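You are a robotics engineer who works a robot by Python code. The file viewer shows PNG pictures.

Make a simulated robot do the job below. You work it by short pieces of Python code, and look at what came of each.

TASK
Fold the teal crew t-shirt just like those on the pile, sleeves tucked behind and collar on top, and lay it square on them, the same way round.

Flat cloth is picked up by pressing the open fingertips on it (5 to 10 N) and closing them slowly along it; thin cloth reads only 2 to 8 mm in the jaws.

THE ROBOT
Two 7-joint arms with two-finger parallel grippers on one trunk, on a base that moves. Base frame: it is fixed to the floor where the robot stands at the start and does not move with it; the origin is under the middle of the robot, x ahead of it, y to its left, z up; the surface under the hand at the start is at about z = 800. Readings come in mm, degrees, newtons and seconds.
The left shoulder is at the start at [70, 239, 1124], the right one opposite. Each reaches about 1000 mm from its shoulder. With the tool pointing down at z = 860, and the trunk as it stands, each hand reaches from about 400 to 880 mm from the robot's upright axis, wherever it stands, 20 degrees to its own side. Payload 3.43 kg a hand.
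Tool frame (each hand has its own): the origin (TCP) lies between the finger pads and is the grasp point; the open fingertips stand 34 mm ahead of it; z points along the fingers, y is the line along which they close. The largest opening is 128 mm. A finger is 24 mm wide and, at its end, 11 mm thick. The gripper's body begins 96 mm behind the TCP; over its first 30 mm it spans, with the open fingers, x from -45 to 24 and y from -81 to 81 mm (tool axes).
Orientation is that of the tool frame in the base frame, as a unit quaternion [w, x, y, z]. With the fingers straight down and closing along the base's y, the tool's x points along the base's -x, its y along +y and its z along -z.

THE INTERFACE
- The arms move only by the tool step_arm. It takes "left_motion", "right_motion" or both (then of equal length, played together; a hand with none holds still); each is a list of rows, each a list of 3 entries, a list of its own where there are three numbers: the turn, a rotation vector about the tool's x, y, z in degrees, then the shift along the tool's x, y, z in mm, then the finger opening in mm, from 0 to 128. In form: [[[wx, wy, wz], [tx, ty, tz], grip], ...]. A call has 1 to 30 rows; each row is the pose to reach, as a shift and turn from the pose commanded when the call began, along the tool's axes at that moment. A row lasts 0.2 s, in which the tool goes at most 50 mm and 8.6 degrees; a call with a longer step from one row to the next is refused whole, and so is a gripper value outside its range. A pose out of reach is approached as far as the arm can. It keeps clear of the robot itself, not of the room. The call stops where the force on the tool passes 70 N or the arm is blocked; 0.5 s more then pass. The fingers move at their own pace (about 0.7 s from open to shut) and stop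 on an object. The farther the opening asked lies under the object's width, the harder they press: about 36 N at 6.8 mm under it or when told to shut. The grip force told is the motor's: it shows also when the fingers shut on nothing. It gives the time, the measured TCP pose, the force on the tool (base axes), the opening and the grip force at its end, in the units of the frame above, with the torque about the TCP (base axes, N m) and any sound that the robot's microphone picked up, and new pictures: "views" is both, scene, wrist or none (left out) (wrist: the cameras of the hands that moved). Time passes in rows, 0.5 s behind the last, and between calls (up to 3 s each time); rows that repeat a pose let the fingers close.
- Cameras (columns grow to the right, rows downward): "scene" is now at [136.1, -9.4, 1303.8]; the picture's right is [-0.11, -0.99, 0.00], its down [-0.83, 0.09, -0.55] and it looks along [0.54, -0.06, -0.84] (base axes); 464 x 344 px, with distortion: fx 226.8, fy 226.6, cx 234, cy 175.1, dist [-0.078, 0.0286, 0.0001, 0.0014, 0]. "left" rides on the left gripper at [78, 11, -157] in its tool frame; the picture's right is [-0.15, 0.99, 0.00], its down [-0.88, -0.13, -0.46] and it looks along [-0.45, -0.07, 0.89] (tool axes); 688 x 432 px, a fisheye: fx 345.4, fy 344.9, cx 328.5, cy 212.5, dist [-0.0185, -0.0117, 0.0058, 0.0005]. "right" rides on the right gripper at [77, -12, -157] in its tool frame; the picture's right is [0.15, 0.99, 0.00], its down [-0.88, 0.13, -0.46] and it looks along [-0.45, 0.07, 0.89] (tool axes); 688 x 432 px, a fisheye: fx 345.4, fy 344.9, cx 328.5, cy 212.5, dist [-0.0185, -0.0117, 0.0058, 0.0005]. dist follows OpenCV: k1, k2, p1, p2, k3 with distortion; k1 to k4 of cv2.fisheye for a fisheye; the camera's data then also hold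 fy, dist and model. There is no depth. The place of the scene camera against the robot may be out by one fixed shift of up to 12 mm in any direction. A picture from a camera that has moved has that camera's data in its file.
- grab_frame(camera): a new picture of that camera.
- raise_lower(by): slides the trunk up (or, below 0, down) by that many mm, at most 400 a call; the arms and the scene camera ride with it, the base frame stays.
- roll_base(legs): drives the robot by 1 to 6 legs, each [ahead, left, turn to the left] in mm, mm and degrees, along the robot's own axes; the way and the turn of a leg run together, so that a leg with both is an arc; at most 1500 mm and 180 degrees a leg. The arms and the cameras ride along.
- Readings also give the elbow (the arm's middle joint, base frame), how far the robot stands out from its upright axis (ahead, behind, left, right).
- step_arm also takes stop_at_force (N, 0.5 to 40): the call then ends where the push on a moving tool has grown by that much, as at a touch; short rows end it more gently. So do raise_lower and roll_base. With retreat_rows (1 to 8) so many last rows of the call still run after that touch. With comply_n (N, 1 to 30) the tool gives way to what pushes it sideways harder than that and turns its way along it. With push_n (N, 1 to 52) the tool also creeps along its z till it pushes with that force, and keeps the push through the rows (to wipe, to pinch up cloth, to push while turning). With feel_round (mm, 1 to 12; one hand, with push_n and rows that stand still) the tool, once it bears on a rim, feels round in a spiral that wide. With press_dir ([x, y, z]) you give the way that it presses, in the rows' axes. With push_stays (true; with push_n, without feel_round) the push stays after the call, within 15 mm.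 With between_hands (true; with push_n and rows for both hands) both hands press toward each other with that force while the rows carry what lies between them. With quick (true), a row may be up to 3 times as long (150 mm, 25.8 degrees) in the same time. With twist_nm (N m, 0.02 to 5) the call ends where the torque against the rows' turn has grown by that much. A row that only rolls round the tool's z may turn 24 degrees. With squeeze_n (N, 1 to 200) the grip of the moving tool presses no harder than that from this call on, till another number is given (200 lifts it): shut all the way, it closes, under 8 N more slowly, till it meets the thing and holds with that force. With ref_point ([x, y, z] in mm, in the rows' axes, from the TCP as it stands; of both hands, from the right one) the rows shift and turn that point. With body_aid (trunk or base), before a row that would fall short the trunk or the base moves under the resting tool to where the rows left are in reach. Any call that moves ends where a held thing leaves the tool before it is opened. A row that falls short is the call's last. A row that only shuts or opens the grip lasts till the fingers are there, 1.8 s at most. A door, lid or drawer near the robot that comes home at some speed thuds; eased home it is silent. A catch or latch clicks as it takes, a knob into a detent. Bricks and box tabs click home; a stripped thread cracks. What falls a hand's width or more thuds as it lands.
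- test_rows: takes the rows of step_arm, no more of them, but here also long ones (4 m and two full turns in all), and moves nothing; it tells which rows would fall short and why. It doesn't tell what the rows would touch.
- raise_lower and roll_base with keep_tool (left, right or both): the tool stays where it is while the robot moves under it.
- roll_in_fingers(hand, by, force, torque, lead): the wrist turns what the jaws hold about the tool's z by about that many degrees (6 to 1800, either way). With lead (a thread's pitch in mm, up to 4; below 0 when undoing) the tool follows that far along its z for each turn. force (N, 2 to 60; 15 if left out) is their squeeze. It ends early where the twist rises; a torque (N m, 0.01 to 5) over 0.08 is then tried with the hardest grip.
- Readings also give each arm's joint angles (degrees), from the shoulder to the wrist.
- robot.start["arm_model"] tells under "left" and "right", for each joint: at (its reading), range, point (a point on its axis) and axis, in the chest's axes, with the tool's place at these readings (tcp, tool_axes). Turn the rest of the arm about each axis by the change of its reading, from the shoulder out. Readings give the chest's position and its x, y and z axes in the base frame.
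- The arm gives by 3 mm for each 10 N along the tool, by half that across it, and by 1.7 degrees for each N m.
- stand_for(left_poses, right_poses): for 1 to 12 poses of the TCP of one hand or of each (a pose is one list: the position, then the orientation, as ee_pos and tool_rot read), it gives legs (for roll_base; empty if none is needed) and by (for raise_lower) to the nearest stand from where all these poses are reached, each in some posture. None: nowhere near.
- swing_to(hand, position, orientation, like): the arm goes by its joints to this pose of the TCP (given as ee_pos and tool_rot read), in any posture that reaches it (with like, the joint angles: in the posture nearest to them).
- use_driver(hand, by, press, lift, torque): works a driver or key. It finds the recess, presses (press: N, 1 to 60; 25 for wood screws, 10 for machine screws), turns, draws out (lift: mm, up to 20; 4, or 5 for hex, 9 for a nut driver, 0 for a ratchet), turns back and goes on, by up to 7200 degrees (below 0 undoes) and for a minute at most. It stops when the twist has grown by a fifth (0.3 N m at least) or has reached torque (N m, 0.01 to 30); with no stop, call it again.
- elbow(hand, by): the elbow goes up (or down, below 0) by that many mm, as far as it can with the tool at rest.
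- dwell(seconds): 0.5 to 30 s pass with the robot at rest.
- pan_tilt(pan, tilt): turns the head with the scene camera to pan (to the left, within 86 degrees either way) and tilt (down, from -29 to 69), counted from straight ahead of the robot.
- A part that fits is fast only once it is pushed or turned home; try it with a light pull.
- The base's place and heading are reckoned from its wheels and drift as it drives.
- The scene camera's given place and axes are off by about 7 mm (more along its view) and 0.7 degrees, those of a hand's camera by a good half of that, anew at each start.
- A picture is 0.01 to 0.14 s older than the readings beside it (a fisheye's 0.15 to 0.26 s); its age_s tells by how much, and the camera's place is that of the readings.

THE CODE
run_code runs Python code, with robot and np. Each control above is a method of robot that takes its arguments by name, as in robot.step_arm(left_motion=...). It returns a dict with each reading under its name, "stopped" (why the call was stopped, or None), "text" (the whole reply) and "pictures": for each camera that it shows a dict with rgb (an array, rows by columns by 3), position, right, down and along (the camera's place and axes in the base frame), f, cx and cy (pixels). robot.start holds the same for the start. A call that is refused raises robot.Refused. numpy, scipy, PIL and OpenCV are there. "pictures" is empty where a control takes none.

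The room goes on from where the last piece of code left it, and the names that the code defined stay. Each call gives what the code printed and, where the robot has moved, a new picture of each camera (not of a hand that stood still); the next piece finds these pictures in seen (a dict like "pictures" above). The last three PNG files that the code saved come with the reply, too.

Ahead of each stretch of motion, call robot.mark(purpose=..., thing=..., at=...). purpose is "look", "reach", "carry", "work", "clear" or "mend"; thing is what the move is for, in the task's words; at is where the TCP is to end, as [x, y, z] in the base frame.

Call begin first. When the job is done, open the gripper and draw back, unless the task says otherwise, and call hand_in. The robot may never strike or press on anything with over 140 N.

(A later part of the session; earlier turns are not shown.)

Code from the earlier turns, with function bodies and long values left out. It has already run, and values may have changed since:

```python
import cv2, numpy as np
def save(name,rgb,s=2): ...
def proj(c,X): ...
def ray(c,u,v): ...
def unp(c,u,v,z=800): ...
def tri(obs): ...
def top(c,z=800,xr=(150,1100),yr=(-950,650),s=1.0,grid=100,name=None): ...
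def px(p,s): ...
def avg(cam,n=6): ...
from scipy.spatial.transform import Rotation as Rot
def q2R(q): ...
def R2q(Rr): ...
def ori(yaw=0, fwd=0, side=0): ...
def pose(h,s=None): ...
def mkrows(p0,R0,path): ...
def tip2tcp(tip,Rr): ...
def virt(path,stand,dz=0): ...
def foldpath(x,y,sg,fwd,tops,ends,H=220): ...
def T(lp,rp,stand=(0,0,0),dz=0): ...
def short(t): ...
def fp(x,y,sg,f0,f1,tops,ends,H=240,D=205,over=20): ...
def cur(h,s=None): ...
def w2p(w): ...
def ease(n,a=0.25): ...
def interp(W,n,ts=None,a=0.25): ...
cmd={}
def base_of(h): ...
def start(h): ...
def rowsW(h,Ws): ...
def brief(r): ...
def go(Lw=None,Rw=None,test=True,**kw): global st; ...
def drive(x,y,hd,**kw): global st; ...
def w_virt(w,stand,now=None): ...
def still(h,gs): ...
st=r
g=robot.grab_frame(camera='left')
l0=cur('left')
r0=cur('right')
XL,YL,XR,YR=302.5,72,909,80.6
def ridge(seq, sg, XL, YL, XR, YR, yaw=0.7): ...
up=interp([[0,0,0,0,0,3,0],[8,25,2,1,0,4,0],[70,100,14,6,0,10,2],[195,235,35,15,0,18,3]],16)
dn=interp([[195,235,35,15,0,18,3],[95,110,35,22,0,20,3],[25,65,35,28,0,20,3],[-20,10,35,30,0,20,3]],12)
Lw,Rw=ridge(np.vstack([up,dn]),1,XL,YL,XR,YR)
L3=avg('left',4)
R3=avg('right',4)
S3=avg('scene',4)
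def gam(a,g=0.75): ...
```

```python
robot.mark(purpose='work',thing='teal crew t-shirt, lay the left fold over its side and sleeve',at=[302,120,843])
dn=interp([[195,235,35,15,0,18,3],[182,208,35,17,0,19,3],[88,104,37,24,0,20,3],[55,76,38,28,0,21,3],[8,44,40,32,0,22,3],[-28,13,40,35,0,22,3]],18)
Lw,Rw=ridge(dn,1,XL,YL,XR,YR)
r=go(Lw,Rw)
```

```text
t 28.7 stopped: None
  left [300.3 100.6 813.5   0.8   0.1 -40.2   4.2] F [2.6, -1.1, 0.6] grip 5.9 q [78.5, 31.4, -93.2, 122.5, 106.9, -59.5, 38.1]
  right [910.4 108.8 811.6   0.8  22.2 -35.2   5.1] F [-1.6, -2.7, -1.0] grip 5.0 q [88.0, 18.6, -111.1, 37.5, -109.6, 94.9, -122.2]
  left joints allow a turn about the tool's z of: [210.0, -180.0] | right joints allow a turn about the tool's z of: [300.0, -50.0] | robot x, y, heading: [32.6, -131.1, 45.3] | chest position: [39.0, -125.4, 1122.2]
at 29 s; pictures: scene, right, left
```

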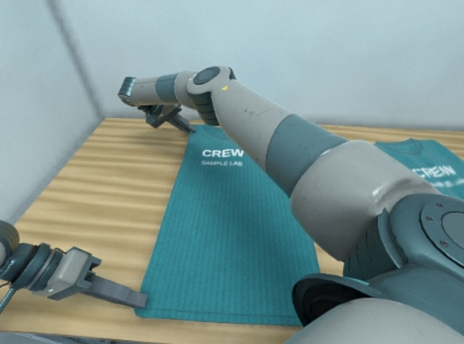

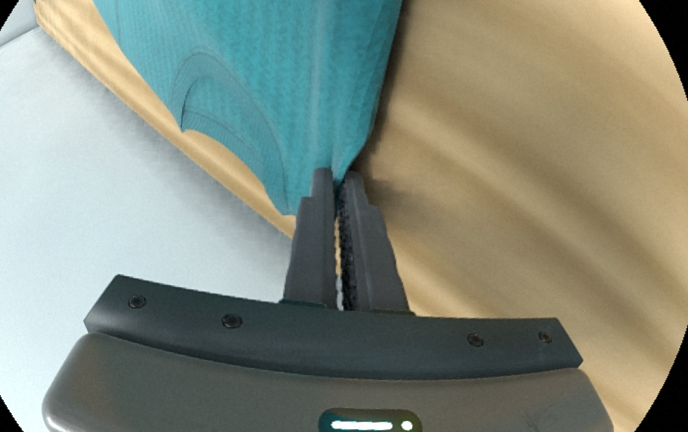

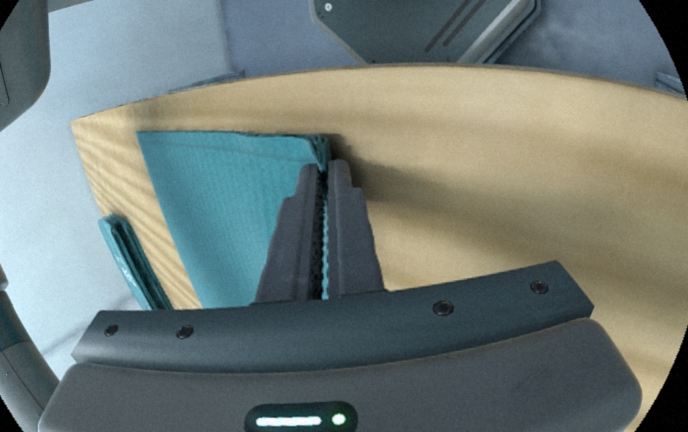

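```python
L3=avg('left',4);R3=avg('right',4);S3=avg('scene',4)
top(S3,z=806,xr=(200,1040),yr=(-500,350),s=1,grid=50,name='c.png')
save('a.png',gam(L3['rgb'][100:220,130:380]),5)
print('hemR',unp(L3,137,131,804),'neck',unp(R3,183,130,808),unp(R3,288,215,812))
pre={'left':[w2p([300,120,900,0.7,0,-20,30])],'right':[w2p([905,110,900,0.7,15,-15,30])]}
def T2(lp,rp,stand):
    now=st['robot x, y, heading']
    def cv(path):
        Z=Rot.from_euler('z',now[2]-stand[2],degrees=True)
        return [(Z.apply(np.array(p)-[stand[0],stand[1],0])+[now[0],now[1],0],Z*Rr,g) for p,Rr,g in path]
    return short(robot.test_rows(left_motion=mkrows(*pose('left'),pre.get('left',[])+cv(lp)),right_motion=mkrows(*pose('right'),pre.get('right',[])+cv(rp)))['text'])
for ps in (38,45):
  for by in (-300,-340,-380,-420,-460):
    print((33,by,ps),T2(fp(303,-163,-1,0,0,10,35,H=225,D=200,over=20),fp(908,-155,-1,3,10,30,38,H=225,D=200,over=20),(33,by,ps)))
```

```text
hemR [ 278.  -260.2  804. ] neck [964.  -61.2 808. ] [963.3  81.5 812. ]
(33, -300, 38) [('left', 'row 8 ', "the arm would meet the robot's body", '42.0')]
(33, -340, 38) OK
(33, -380, 38) [('right', 'row 5 ', 'the arm is stretched', '7.0')]
(33, -420, 38) [('right', 'row 2, 3, 5, 6 ', 'the arm is stretched', '7.0')]
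(33, -460, 38) [('right', 'row 2, 3, 4, 5, 6 ', 'the arm is stretched', '51.0')]
(33, -300, 45) [('left', 'row 8 ', 'joint 2, 6 at its end (1 is at the shoulder)', '80.0')]
(33, -340, 45) [('left', 'row 8 ', 'joint 2, 6 at its end (1 is at the shoulder)', '21.0')]
(33, -380, 45) OK
(33, -420, 45) OK
(33, -460, 45) [('right', 'row 5 ', 'the arm is stretched', '93.0')]
at 29 s; pictures: scene, c.png, a.png
```

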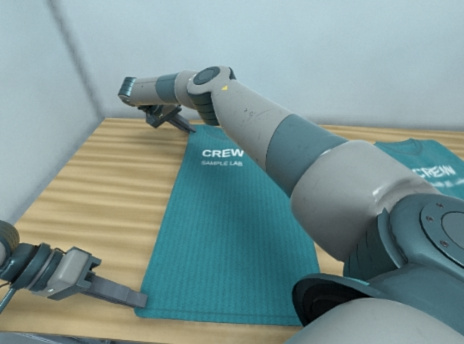

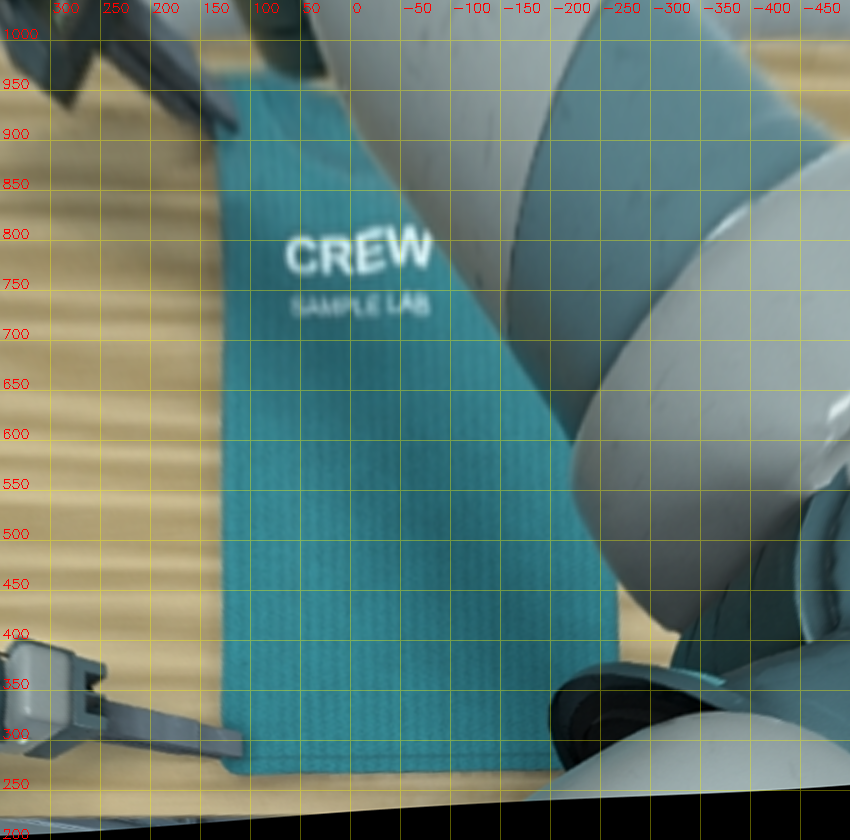

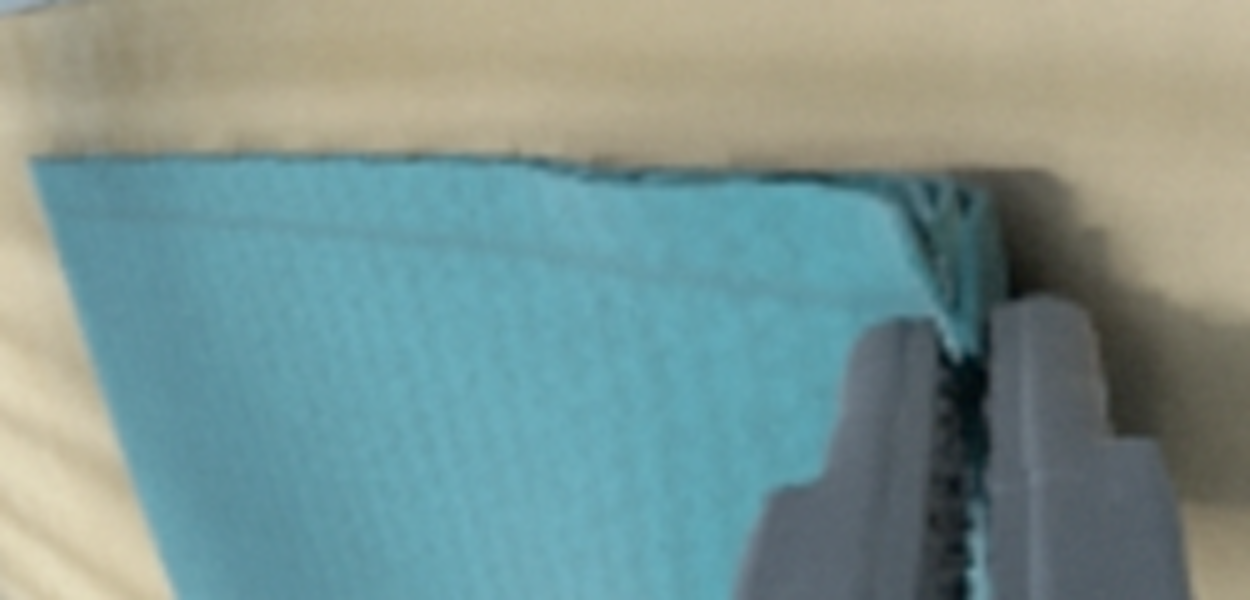

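```python
robot.mark(purpose='clear',thing='teal crew t-shirt, left fold',at=[302,105,934])
l0=start('left');r0=start('right')
def rel(w0,dv,g): 
    w=w0.copy();w[:3]+=dv;w[6]=g;return w
Lw=np.vstack([[rel(l0,[0,1,2],12),rel(l0,[0,3,4],20),rel(l0,[0,6,6],22)],interp([rel(l0,[0,6,6],22),rel(l0,[0,26,28],24),[302,122,875,0.7,0,-20,36],[302,103,900,0.7,0,0,50]],9,a=0.2)])
Rw=np.vstack([[rel(r0,[0,1,2],12),rel(r0,[0,3,4],20),rel(r0,[-1,6,6],22)],interp([rel(r0,[-1,6,6],22),rel(r0,[-9,24,28],24),[903,129,875,0.7,14,-18,36],[905,112,900,0.7,6,0,50]],9,a=0.2)])
r=go(Lw,Rw)
if r and not r['stopped']:
    S4=avg('scene',3);top(S4,z=806,xr=(200,1040),yr=(-500,350),s=1,grid=50,name='c.png')
```

```text
t 30.7 stopped: stopped in row 6 (left hand): the arm was blocked; the commanded pose is now the measured one
  left [298.6 107.2 827.5   1.    0.  -40.   27.2] F [1.9, 0.0, 0.4] grip 0.1 q [79.7, 32.1, -92.6, 122.4, 108.9, -60.4, 37.5]
  right [906.3 120.  824.2   0.9  21.7 -35.4  27.2] F [0.2, -1.8, -1.1] grip 0.1 q [88.1, 15.8, -111.1, 32.6, -109.1, 95.5, -124.9]
  left joints allow a turn about the tool's z of: [210.0, -180.0] | right joints allow a turn about the tool's z of: [300.0, -40.0] | the left forearm leant on something, up to 22 N | robot x, y, heading: [32.5, -131.0, 45.4] | chest position: [37.6, -127.4, 1123.1] | stops so far: 1 | stopped in row 6 (left hand): the arm was blocked; the commanded pose is now the measured one
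at 31 s; pictures: scene, right, left
```

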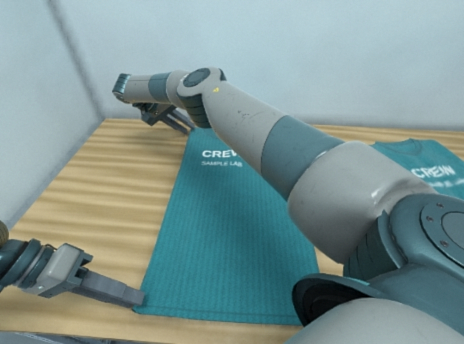

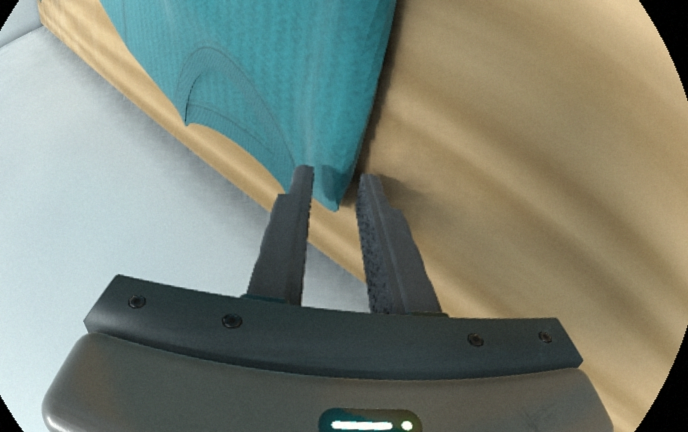

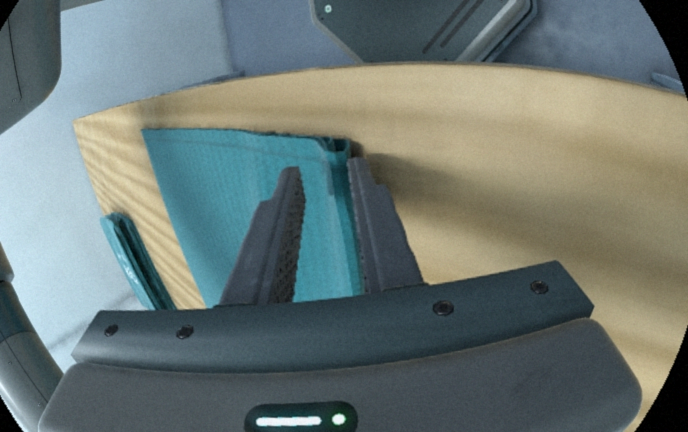

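```python
print(st['left_elbow'],st['right_elbow'],st['chest axes'])
AM=robot.start['arm_model']
def fk(h,q,s=None):
    s=s or st;m=AM[h];pts=[np.array(p,float) for p in m['point']]+[np.array(m['tcp'],float)];ax=[np.array(a,float) for a in m['axis']]
    for i in range(7):
        Rr=Rot.from_rotvec(ax[i]/np.linalg.norm(ax[i])*np.radians(q[i]-m['at'][i]))
        for j in range(i+1,8): pts[j]=pts[i]+Rr.apply(pts[j]-pts[i])
        for j in range(i+1,7): ax[j]=Rr.apply(ax[j])
    C=np.array(s['chest axes'],float)
    return np.array(pts)@C+np.array(s['chest position'])
print(fk('left',st['left_joint angles']),st['left_ee_pos'])
print(fk('right',st['right_joint angles']),st['right_ee_pos'])
L4=avg('left',3)
print('wall foot',unp(L4,660,75,0))
```

```text
[34.0, 496.0, 1054.0] [612.0, -10.0, 1098.1] [[0.7024, 0.7118, -0.0025], [-0.7118, 0.7024, 0.0008], [0.0023, 0.0012, 1.0]]
[[ -32.8   34.1 1123.7]
 [ -87.    87.6 1123.7]
 [ -60.4  211.8 1104.4]
 [  33.2  494.3 1054.9]
 [ 131.5  440.4 1044.3]
 [ 292.3  277.8 1035.7]
 [ 293.   242.4  993.6]
 [ 295.5  126.3  854.8]] [298.2, 129.0, 853.6]
[[ 199.6 -195.3 1123.5]
 [ 253.9 -248.8 1123.4]
 [ 365.6 -185.4 1119.5]
 [ 611.   -11.2 1098.2]
 [ 690.8   66.7 1083.7]
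 [ 800.7  261.  1032.5]
 [ 821.7  231.9  990.8]
 [ 890.9  136.1  853.7]] [893.4, 138.1, 849.9]
wall foot [252.7 485.7   0. ]
at 31 s; pictures: none, as the robot has not moved
```

```python
robot.mark(purpose='clear',thing='teal crew t-shirt, left fold',at=[302,103,934])
cmd.clear()
l0=cur('left');r0=cur('right')
Lw=interp([l0,[299,106,850,0.8,0,-28,32],[302,103,900,0.7,0,0,50]],9)
Rw=interp([r0,[905,120,848,0.8,17,-25,32],[905,112,900,0.7,6,0,50]],9)
r=go(Lw,Rw)
print(st['left_elbow'])
if r and not r['stopped']:
    S4=avg('scene',3);top(S4,z=806,xr=(200,1040),yr=(-500,350),s=1,grid=50,name='c.png')
```

```text
t 33.7 stopped: None
  left [303.6 103.5 899.2   0.7   0.2  -0.   48.3] F [0.5, 0.0, -0.9] grip 0.0 q [105.9, 9.5, -95.6, 130.8, 99.7, -77.7, 74.9]
  right [905.3 112.2 898.8   0.6   6.   -0.1  49.3] F [0.0, -0.5, -1.3] grip 0.0 q [95.4, 38.3, -93.3, 52.7, -92.0, 89.4, -121.0]
  left joints allow a turn about the tool's z of: [250.0, -100.0] | right joints allow a turn about the tool's z of: [290.0, -50.0] | the left forearm leant on something, up to 33 N | robot x, y, heading: [32.6, -131.1, 45.3] | chest position: [39.9, -126.4, 1123.0] | hardest press of base, trunk or arm so far: 31 N | stops so far: 1
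[177.0, 410.0, 1237.0]
at 34 s; hardest press of base, trunk or arm so far: 31 N; pictures: scene, right, left, c.png
```

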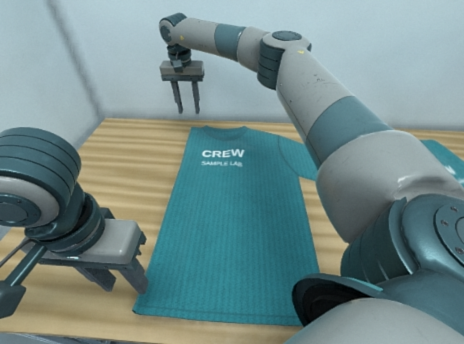

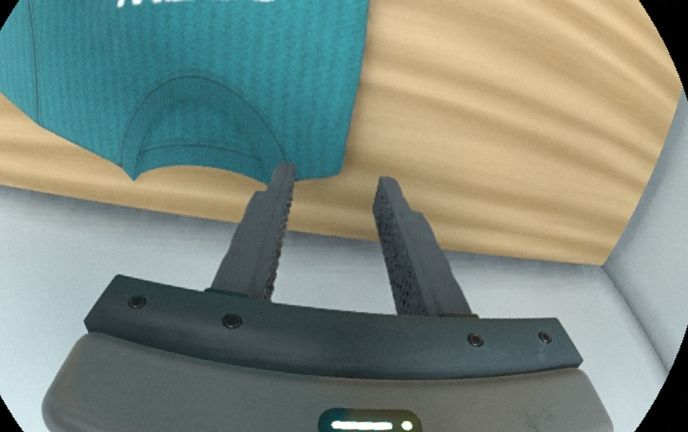

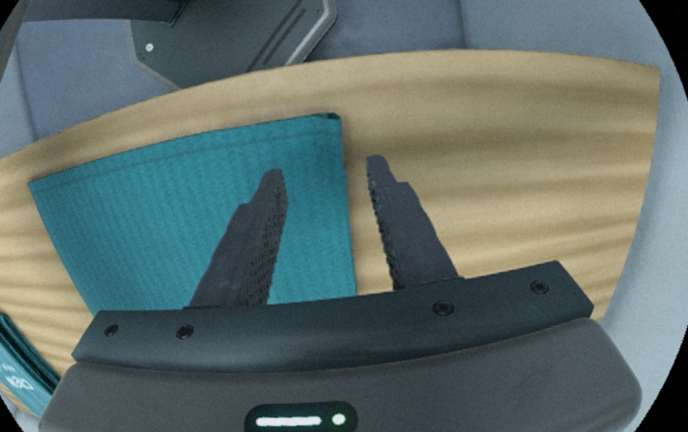

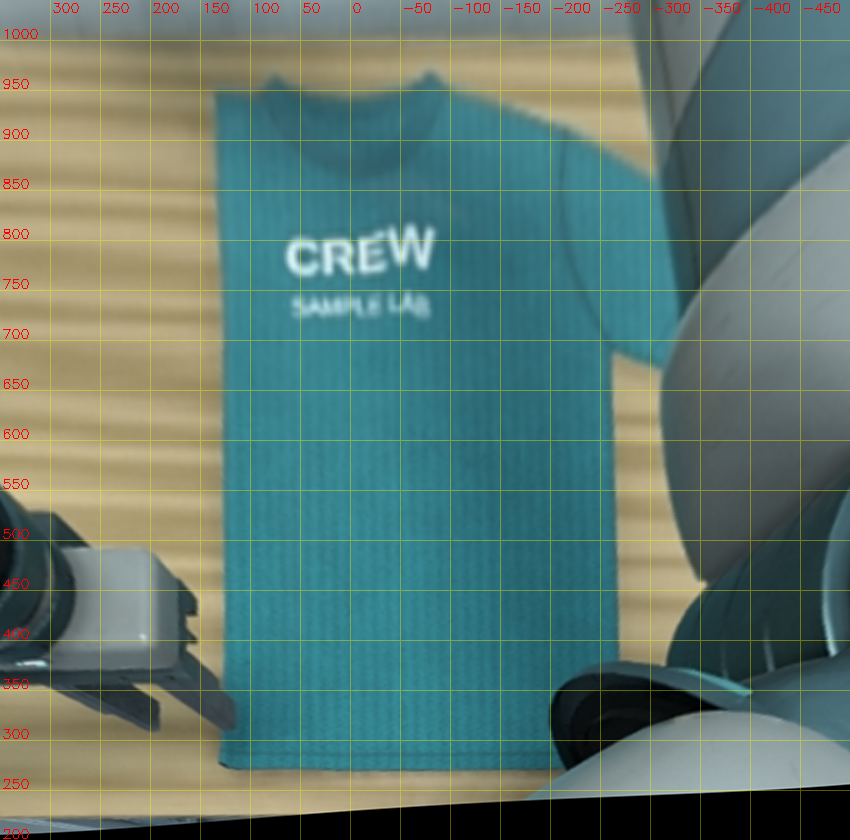

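```python
R4=avg('right',4);L4=avg('left',4)
top(R4,z=806,xr=(740,1040),yr=(-320,280),s=2,grid=50,name='a.png')
top(L4,z=806,xr=(200,450),yr=(-350,250),s=2,grid=50,name='b.png')
pre={}
for ps in (42,45):
  for by in (-350,-375,-400,-425):
    print((33,by,ps),T2(fp(303,-153,-1,0,0,10,35,H=225,D=200,over=25),fp(908,-138,-1,3,10,30,38,H=225,D=200,over=25),(33,by,ps)))
```

```text
(33, -350, 42) OK
(33, -375, 42) OK
(33, -400, 42) [('right', 'row 4 ', 'the arm is stretched', '22.0')]
(33, -425, 42) [('right', 'row 4 ', 'the arm is stretched', '93.0')]
(33, -350, 45) OK
(33, -375, 45) OK
(33, -400, 45) OK
(33, -425, 45) [('right', 'row 4 ', 'the arm is stretched', '35.0')]
at 34 s; hardest press of base, trunk or arm so far: 31 N; pictures: scene, a.png, b.png
```

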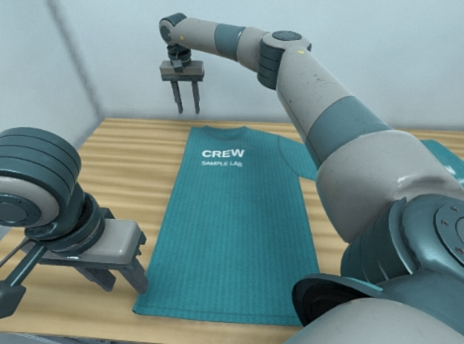

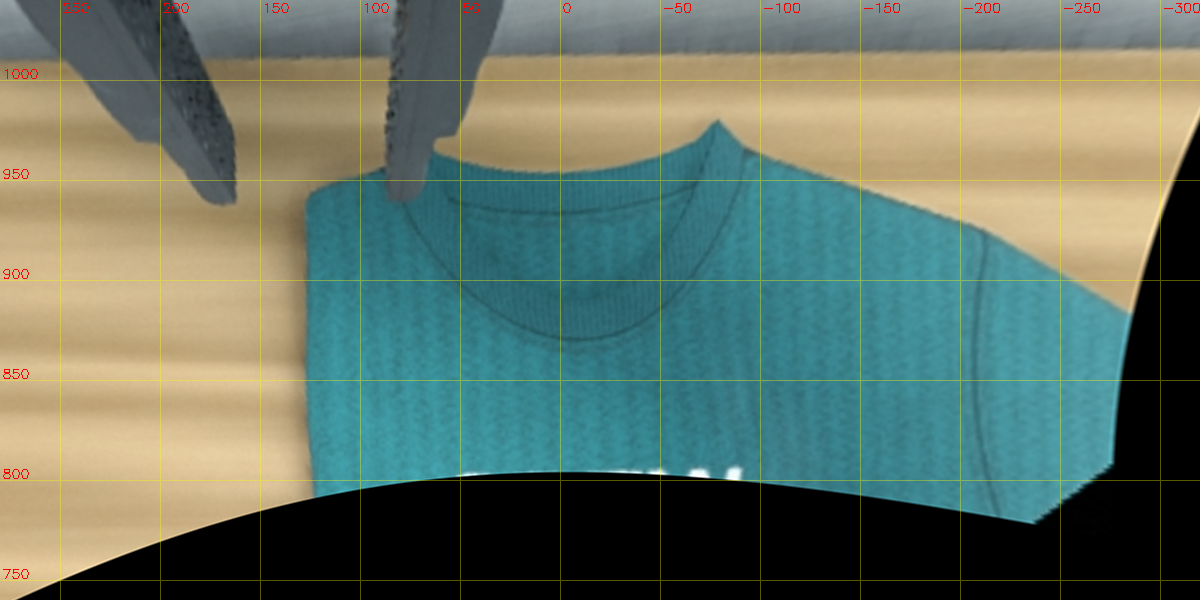

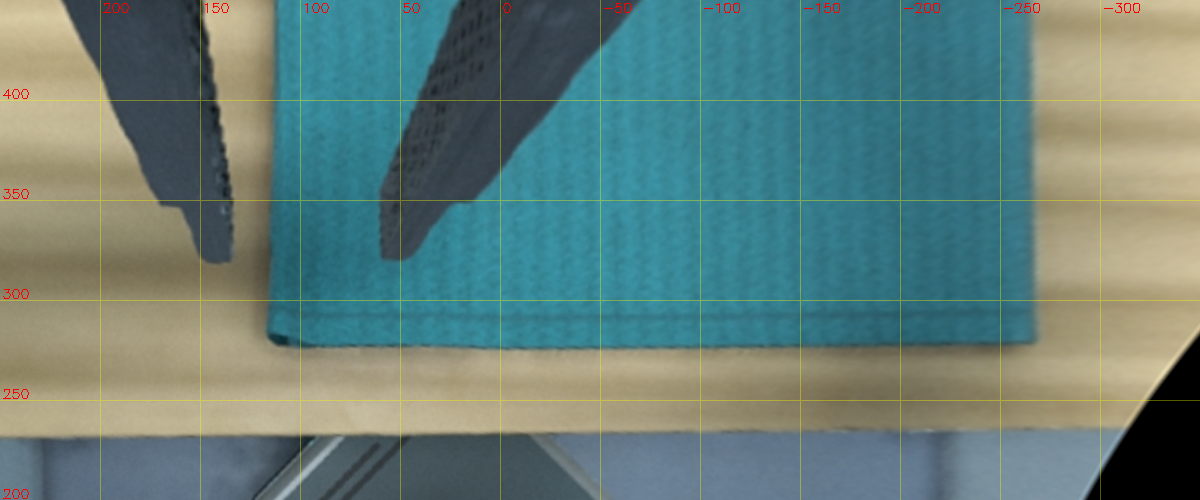

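```python
def fp2(x,y,f0,f1,tops,ends,H=240,D=228):
    out=[]
    for (d,h,sd,f) in [(-22,80,0,f0),(-22,0,0,f0),(0,0,0,f0),(80,90,tops*.4,(f0+f1)/2),(D,H,tops,f1),(100,110,(tops+ends)/2,f1),(30,60,ends,f1),(-10,12,ends,f1),(-35,45,ends-8,f1)]:
        Rr=ori(1,f,sd);out.append((tip2tcp([x,y+22+d,802+h],Rr),Rr,10))
    return out
res={}
for ps in (43,45.3):
  for by in (-330,-350,-370,-390):
    print((33,by,ps),T2(fp2(308,-163,0,0,10,35),fp2(912,-152,3,15,32,38),(33,by,ps)))
```

```text
(33, -330, 43) OK
(33, -350, 43) OK
(33, -370, 43) OK
(33, -390, 43) OK
(33, -330, 45.3) OK
(33, -350, 45.3) OK
(33, -370, 45.3) OK
(33, -390, 45.3) OK
at 34 s; hardest press of base, trunk or arm so far: 31 N; pictures: scene
```

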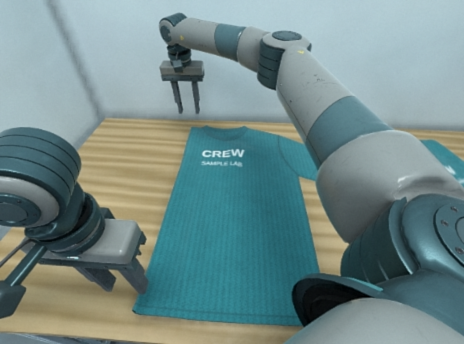

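```python
robot.mark(purpose='reach',thing='teal crew t-shirt, right fold line at hem and shoulder',at=[306,-163,836])
r=drive(33,-365,45.3)
R5=avg('right',4);L5=avg('left',4);S5=avg('scene',4)
top(R5,z=805,xr=(740,1040),yr=(-420,200),s=2,grid=50,name='a.png')
top(L5,z=805,xr=(200,450),yr=(-350,250),s=2,grid=50,name='b.png')
top(S5,z=806,xr=(200,1040),yr=(-500,350),s=1,grid=50,name='c.png')
```

```text
t 35.9 stopped: None
  left [ 307.8 -134.3  899.5    0.7    0.2    0.1   48.3] F [0.0, -0.2, -0.2] grip 0.0 q [105.9, 9.4, -95.6, 130.8, 99.7, -77.7, 75.0]
  right [ 908.9 -125.8  899.     0.6    6.    -0.1   49.3] F [0.0, -1.0, -0.4] grip 0.0 q [95.4, 38.4, -93.3, 53.0, -92.0, 89.4, -120.8]
  robot x, y, heading: [37.6, -369.8, 45.2] | chest position: [44.0, -364.1, 1123.0] | hardest press of base, trunk or arm so far: 31 N | stops so far: 1
at 36 s; hardest press of base, trunk or arm so far: 31 N; pictures: scene, right, left, a.png, b.png, c.png
```

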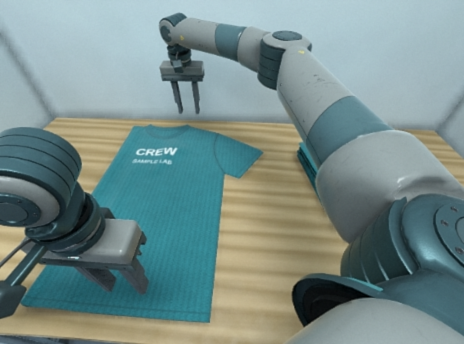

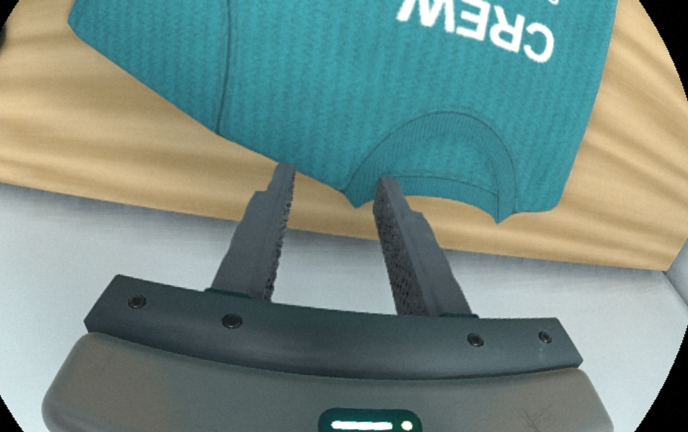

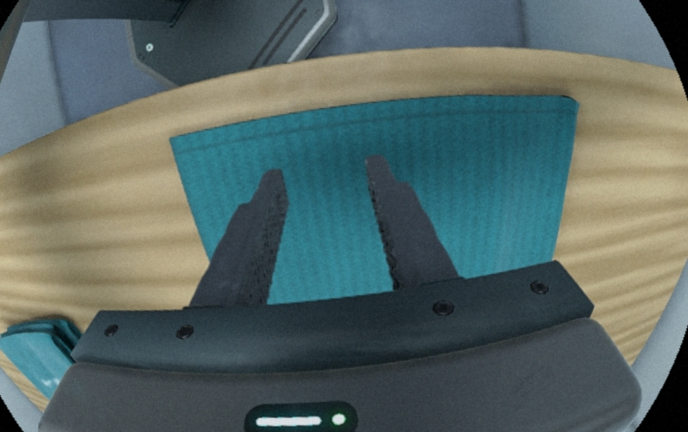

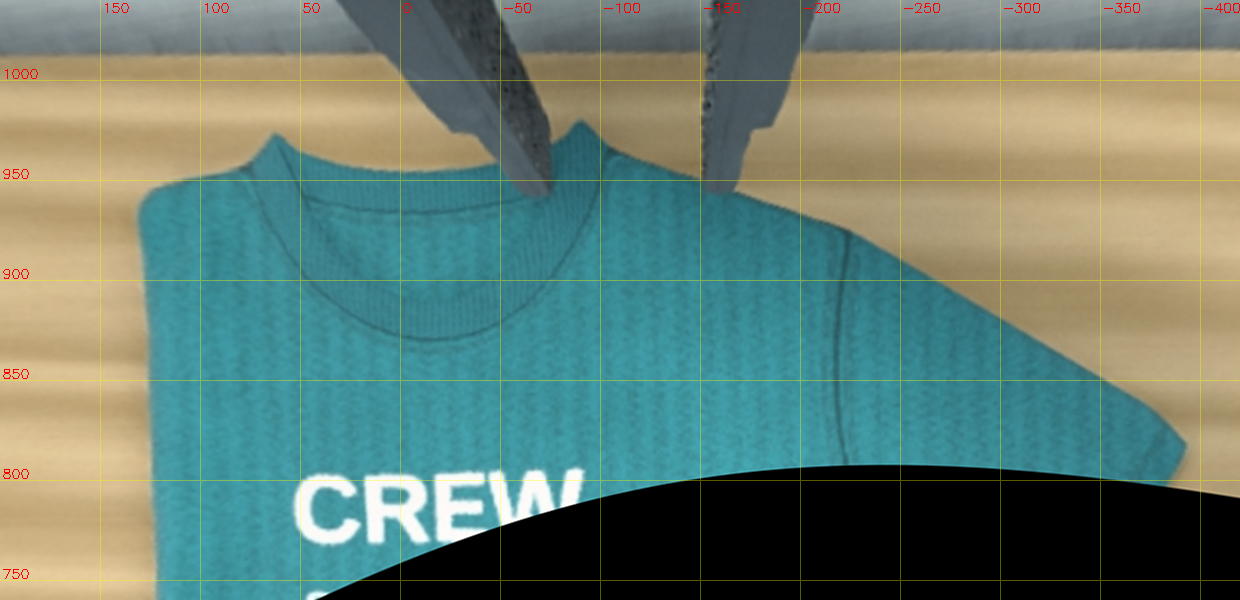

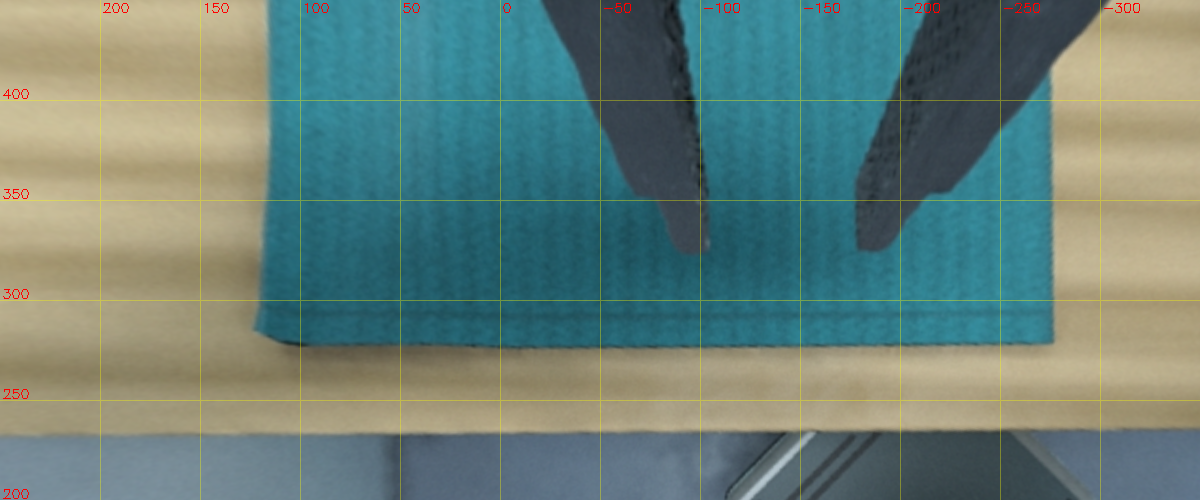

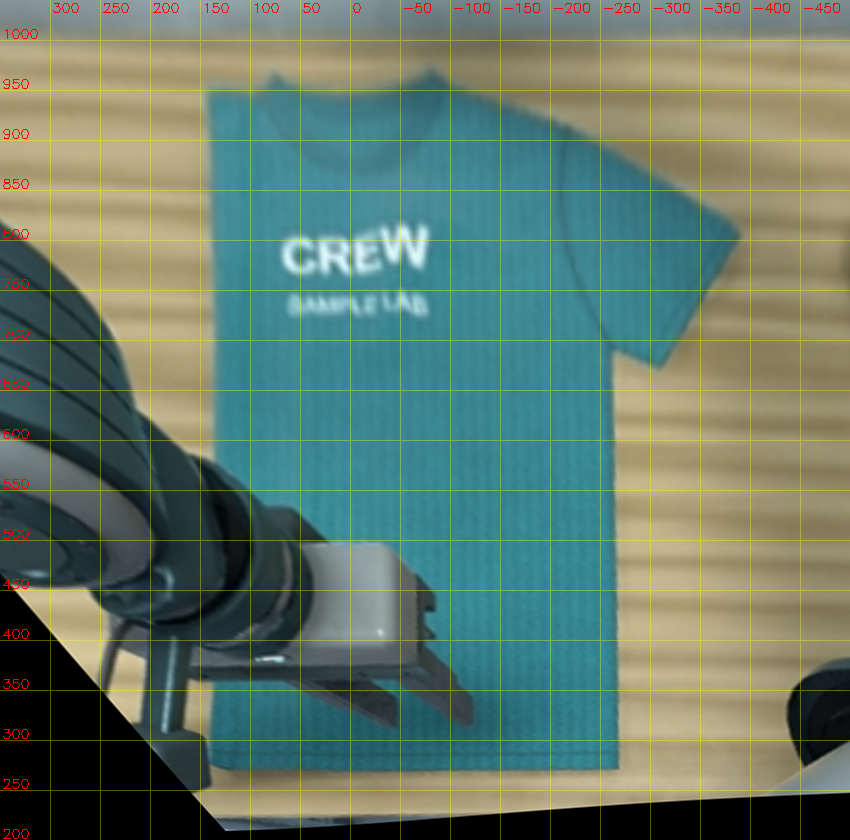

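```python
Lg=[308,-169,808,1,0,0,50];Rg=[909,-161,809,1,3,0,50]
r=go(interp([cur('left'),Lg],6),interp([cur('right'),Rg],6))
if r and not r['stopped']:
    r=robot.step_arm(left_motion=still('left',[50]*4),right_motion=still('right',[50]*4),push_n=7);st=r;cmd.clear();brief(r)
    if min(r['left_ft_force'][2],r['right_ft_force'][2])>4.5:
        robot.mark(purpose='work',thing='teal crew t-shirt, pinch the right fold line',at=[308,-147,836])
        gs=[45,40,35,30,25,20,15,10,5,0,0,0]
        rows=[[[0,0,0],[0,float(min(22.5,(50-g)/2)),0],float(g)] for g in gs]
        r=robot.step_arm(left_motion=rows,right_motion=rows,push_n=7);st=r;cmd.clear();brief(r)
```

```text
t 38.1 stopped: None
  left [ 307.4 -168.6  807.8    1.1   -0.1    0.    48.3] F [-0.4, 0.3, 0.0] grip 0.1 q [97.2, 2.4, -104.1, 130.6, 86.3, -75.0, 83.7]
  right [ 908.7 -160.1  808.5    1.1    3.1   -0.    49.3] F [0.3, -0.2, 0.3] grip 0.0 q [87.9, 42.4, -93.1, 55.3, -91.5, 83.5, -122.6]
  left joints allow a turn about the tool's z of: [250.0, -90.0] | right joints allow a turn about the tool's z of: [290.0, -40.0] | robot x, y, heading: [37.6, -369.8, 45.2] | chest position: [44.0, -363.6, 1123.0] | hardest press of base, trunk or arm so far: 31 N | stops so far: 1
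t 39.4 stopped: None
  left [ 307.6 -168.6  802.6    1.1    0.1    0.1   48.3] F [0.7, 0.7, 7.0] grip 0.1 q [96.7, 2.3, -104.7, 130.3, 85.4, -74.9, 83.7]
  right [ 910.2 -161.   802.9    1.     3.2    0.1   49.3] F [-1.4, -1.3, 8.3] grip 0.1 q [87.2, 42.1, -93.0, 54.3, -91.5, 82.9, -123.3]
  left joints allow a turn about the tool's z of: [250.0, -90.0] | right joints allow a turn about the tool's z of: [290.0, -40.0] | robot x, y, heading: [37.6, -369.8, 45.2] | chest position: [42.6, -364.1, 1123.2] | hardest press of base, trunk or arm so far: 31 N | stops so far: 1
t 46.8 stopped: None
  left [ 307.2 -146.5  802.6    1.     0.2   -0.3    4.2] F [-0.1, -2.2, 7.5] grip 6.8 q [96.8, 5.9, -105.2, 130.6, 85.4, -74.4, 80.2]
  right [ 909.9 -138.8  803.     1.3    3.1    0.2    4.2] F [0.4, -1.6, 7.5] grip 11.4 q [87.1, 38.8, -92.7, 50.1, -91.4, 83.0, -124.3]
  left joints allow a turn about the tool's z of: [250.0, -90.0] | right joints allow a turn about the tool's z of: [290.0, -40.0] | robot x, y, heading: [37.6, -369.8, 45.2] | chest position: [42.7, -364.2, 1123.1] | hardest press of base, trunk or arm so far: 31 N | stops so far: 1
at 47 s; hardest press of base, trunk or arm so far: 31 N; pictures: scene, right, left
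```

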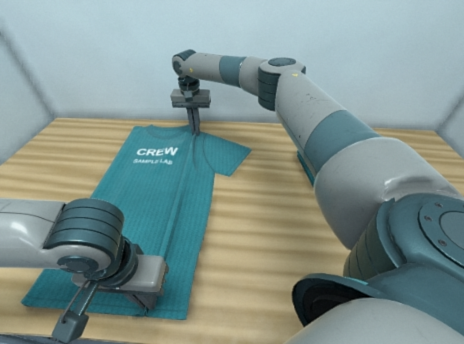

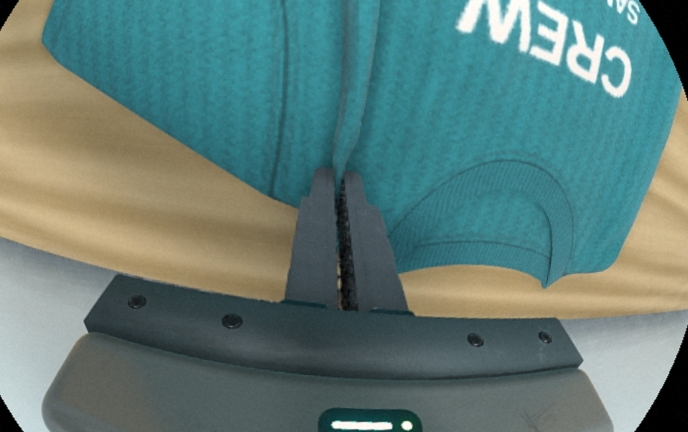

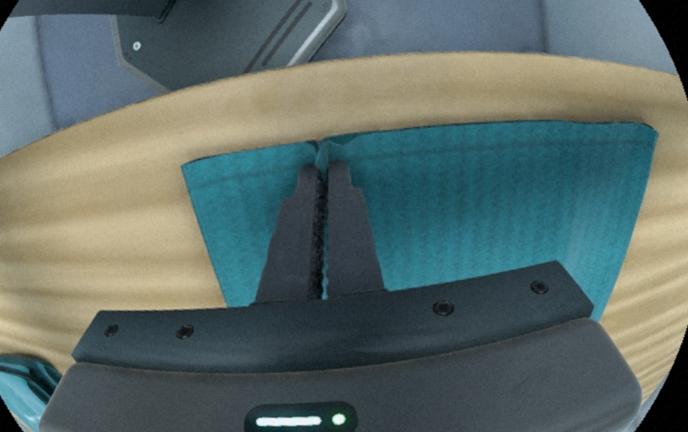

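```python
L3=avg('left',4);R3=avg('right',4);S3=avg('scene',4)
save('a.png',gam(np.hstack([L3['rgb'][120:220,270:380],R3['rgb'][130:230,285:395]])),7)
top(S3,z=806,xr=(200,1040),yr=(-500,350),s=1,grid=50,name='c.png')
print(unp(L3,181,166,803))
```

```text
[ 281.3 -235.2  803. ]
at 47 s; hardest press of base, trunk or arm so far: 31 N; pictures: a.png, c.png
```

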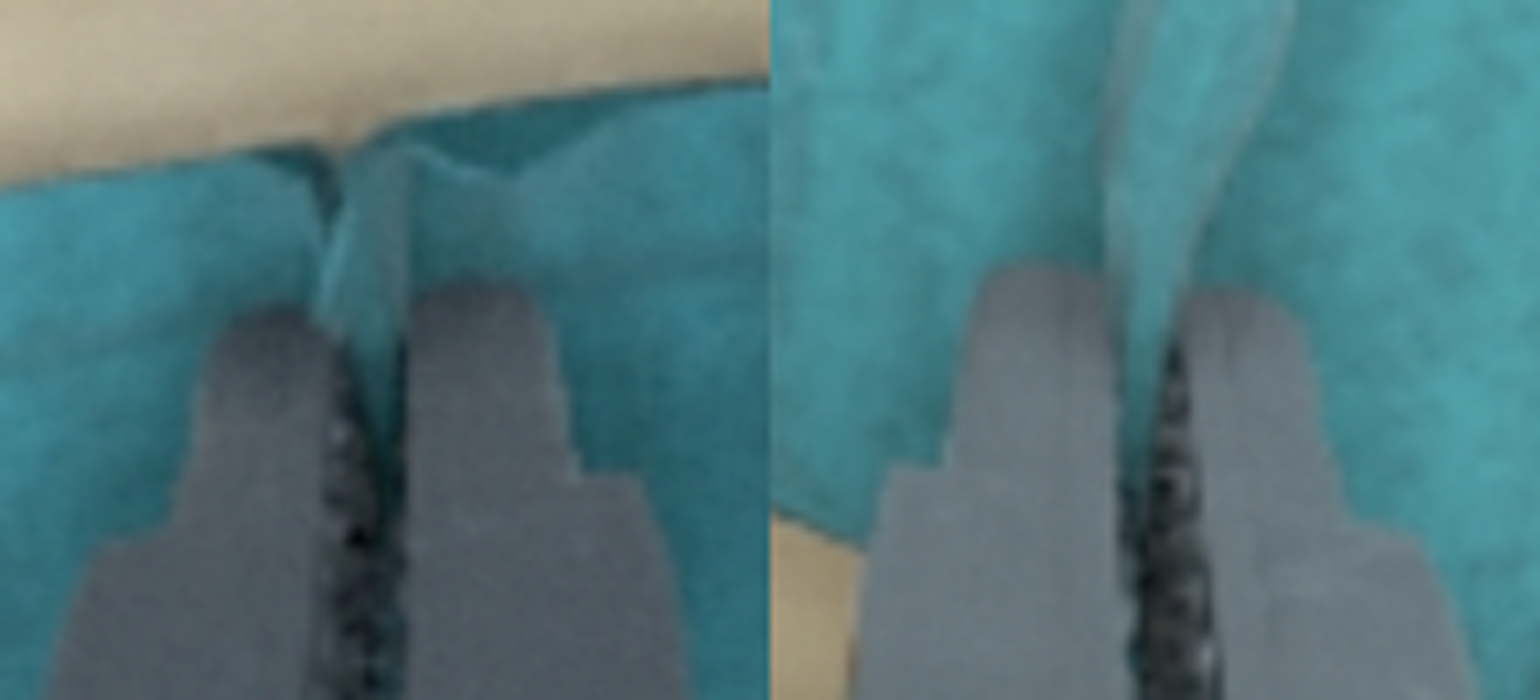

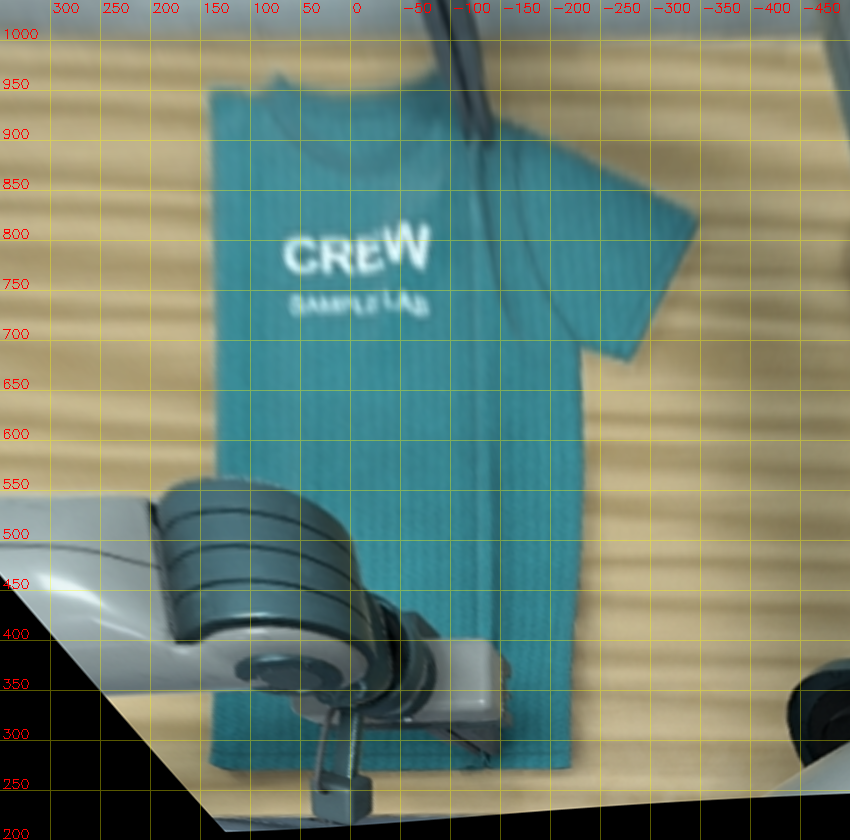

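```python
robot.mark(purpose='work',thing='teal crew t-shirt, lift the right fold line so the side hangs',at=[307,68,1064])
XL,YL,XR,YR=307.2,-146.5,909.9,-138.8
up=interp([[0,0,0,0,0,3,0],[13,24,1,2,0,4,0],[88,100,5,14,0,9,2],[217,228,10,32,0,15,3]],17)
dn=interp([[217,228,10,32,0,15,3],[205,205,12,33,0,15,3],[102,104,25,36,0,15,3],[68,76,29,38,0,15,3],[24,44,33,39,0,15,3],[-6,14,36,40,0,15,3]],18)
Lw,Rw=ridge(np.vstack([up,dn[1::2]]),-1,XL,YL,XR,YR,1.1)
t=robot.test_rows(left_motion=rowsW('left',Lw),right_motion=rowsW('right',Rw))['text'];print(t)
if t.startswith('every'):
    r=go(Lw[:17],Rw[:17]);print(st['left_elbow'],st['right_elbow'])
    L3=avg('left',4);R3=avg('right',4);S3=avg('scene',4)
    save('a.png',gam(L3['rgb'][40:320,180:480]),4)
    save('b.png',gam(S3['rgb'][40:344,0:250]),4)
```

```text
every row is in reach
t 50.9 stopped: None
  left [ 307.1   70.1 1029.7    0.9   -0.3   10.2    4.2] F [1.2, -1.0, -1.0] grip 7.0 q [117.8, 28.7, -94.6, 118.3, 108.2, -93.8, 43.4]
  right [ 912.3   79.9 1026.9    0.8   14.9   31.8    4.2] F [-0.3, -0.6, -0.5] grip 11.1 q [97.5, 29.4, -81.9, 46.3, -92.4, 68.0, -114.3]
  left joints allow a turn about the tool's z of: [220.0, -160.0] | right joints allow a turn about the tool's z of: [280.0, -50.0] | robot x, y, heading: [37.6, -369.8, 45.2] | chest position: [43.4, -362.4, 1123.1] | hardest press of base, trunk or arm so far: 31 N | stops so far: 1
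[36.0, 224.0, 1304.0] [659.0, -338.0, 1179.0]
at 52 s; hardest press of base, trunk or arm so far: 31 N; pictures: scene, right, left, a.png, b.png
```

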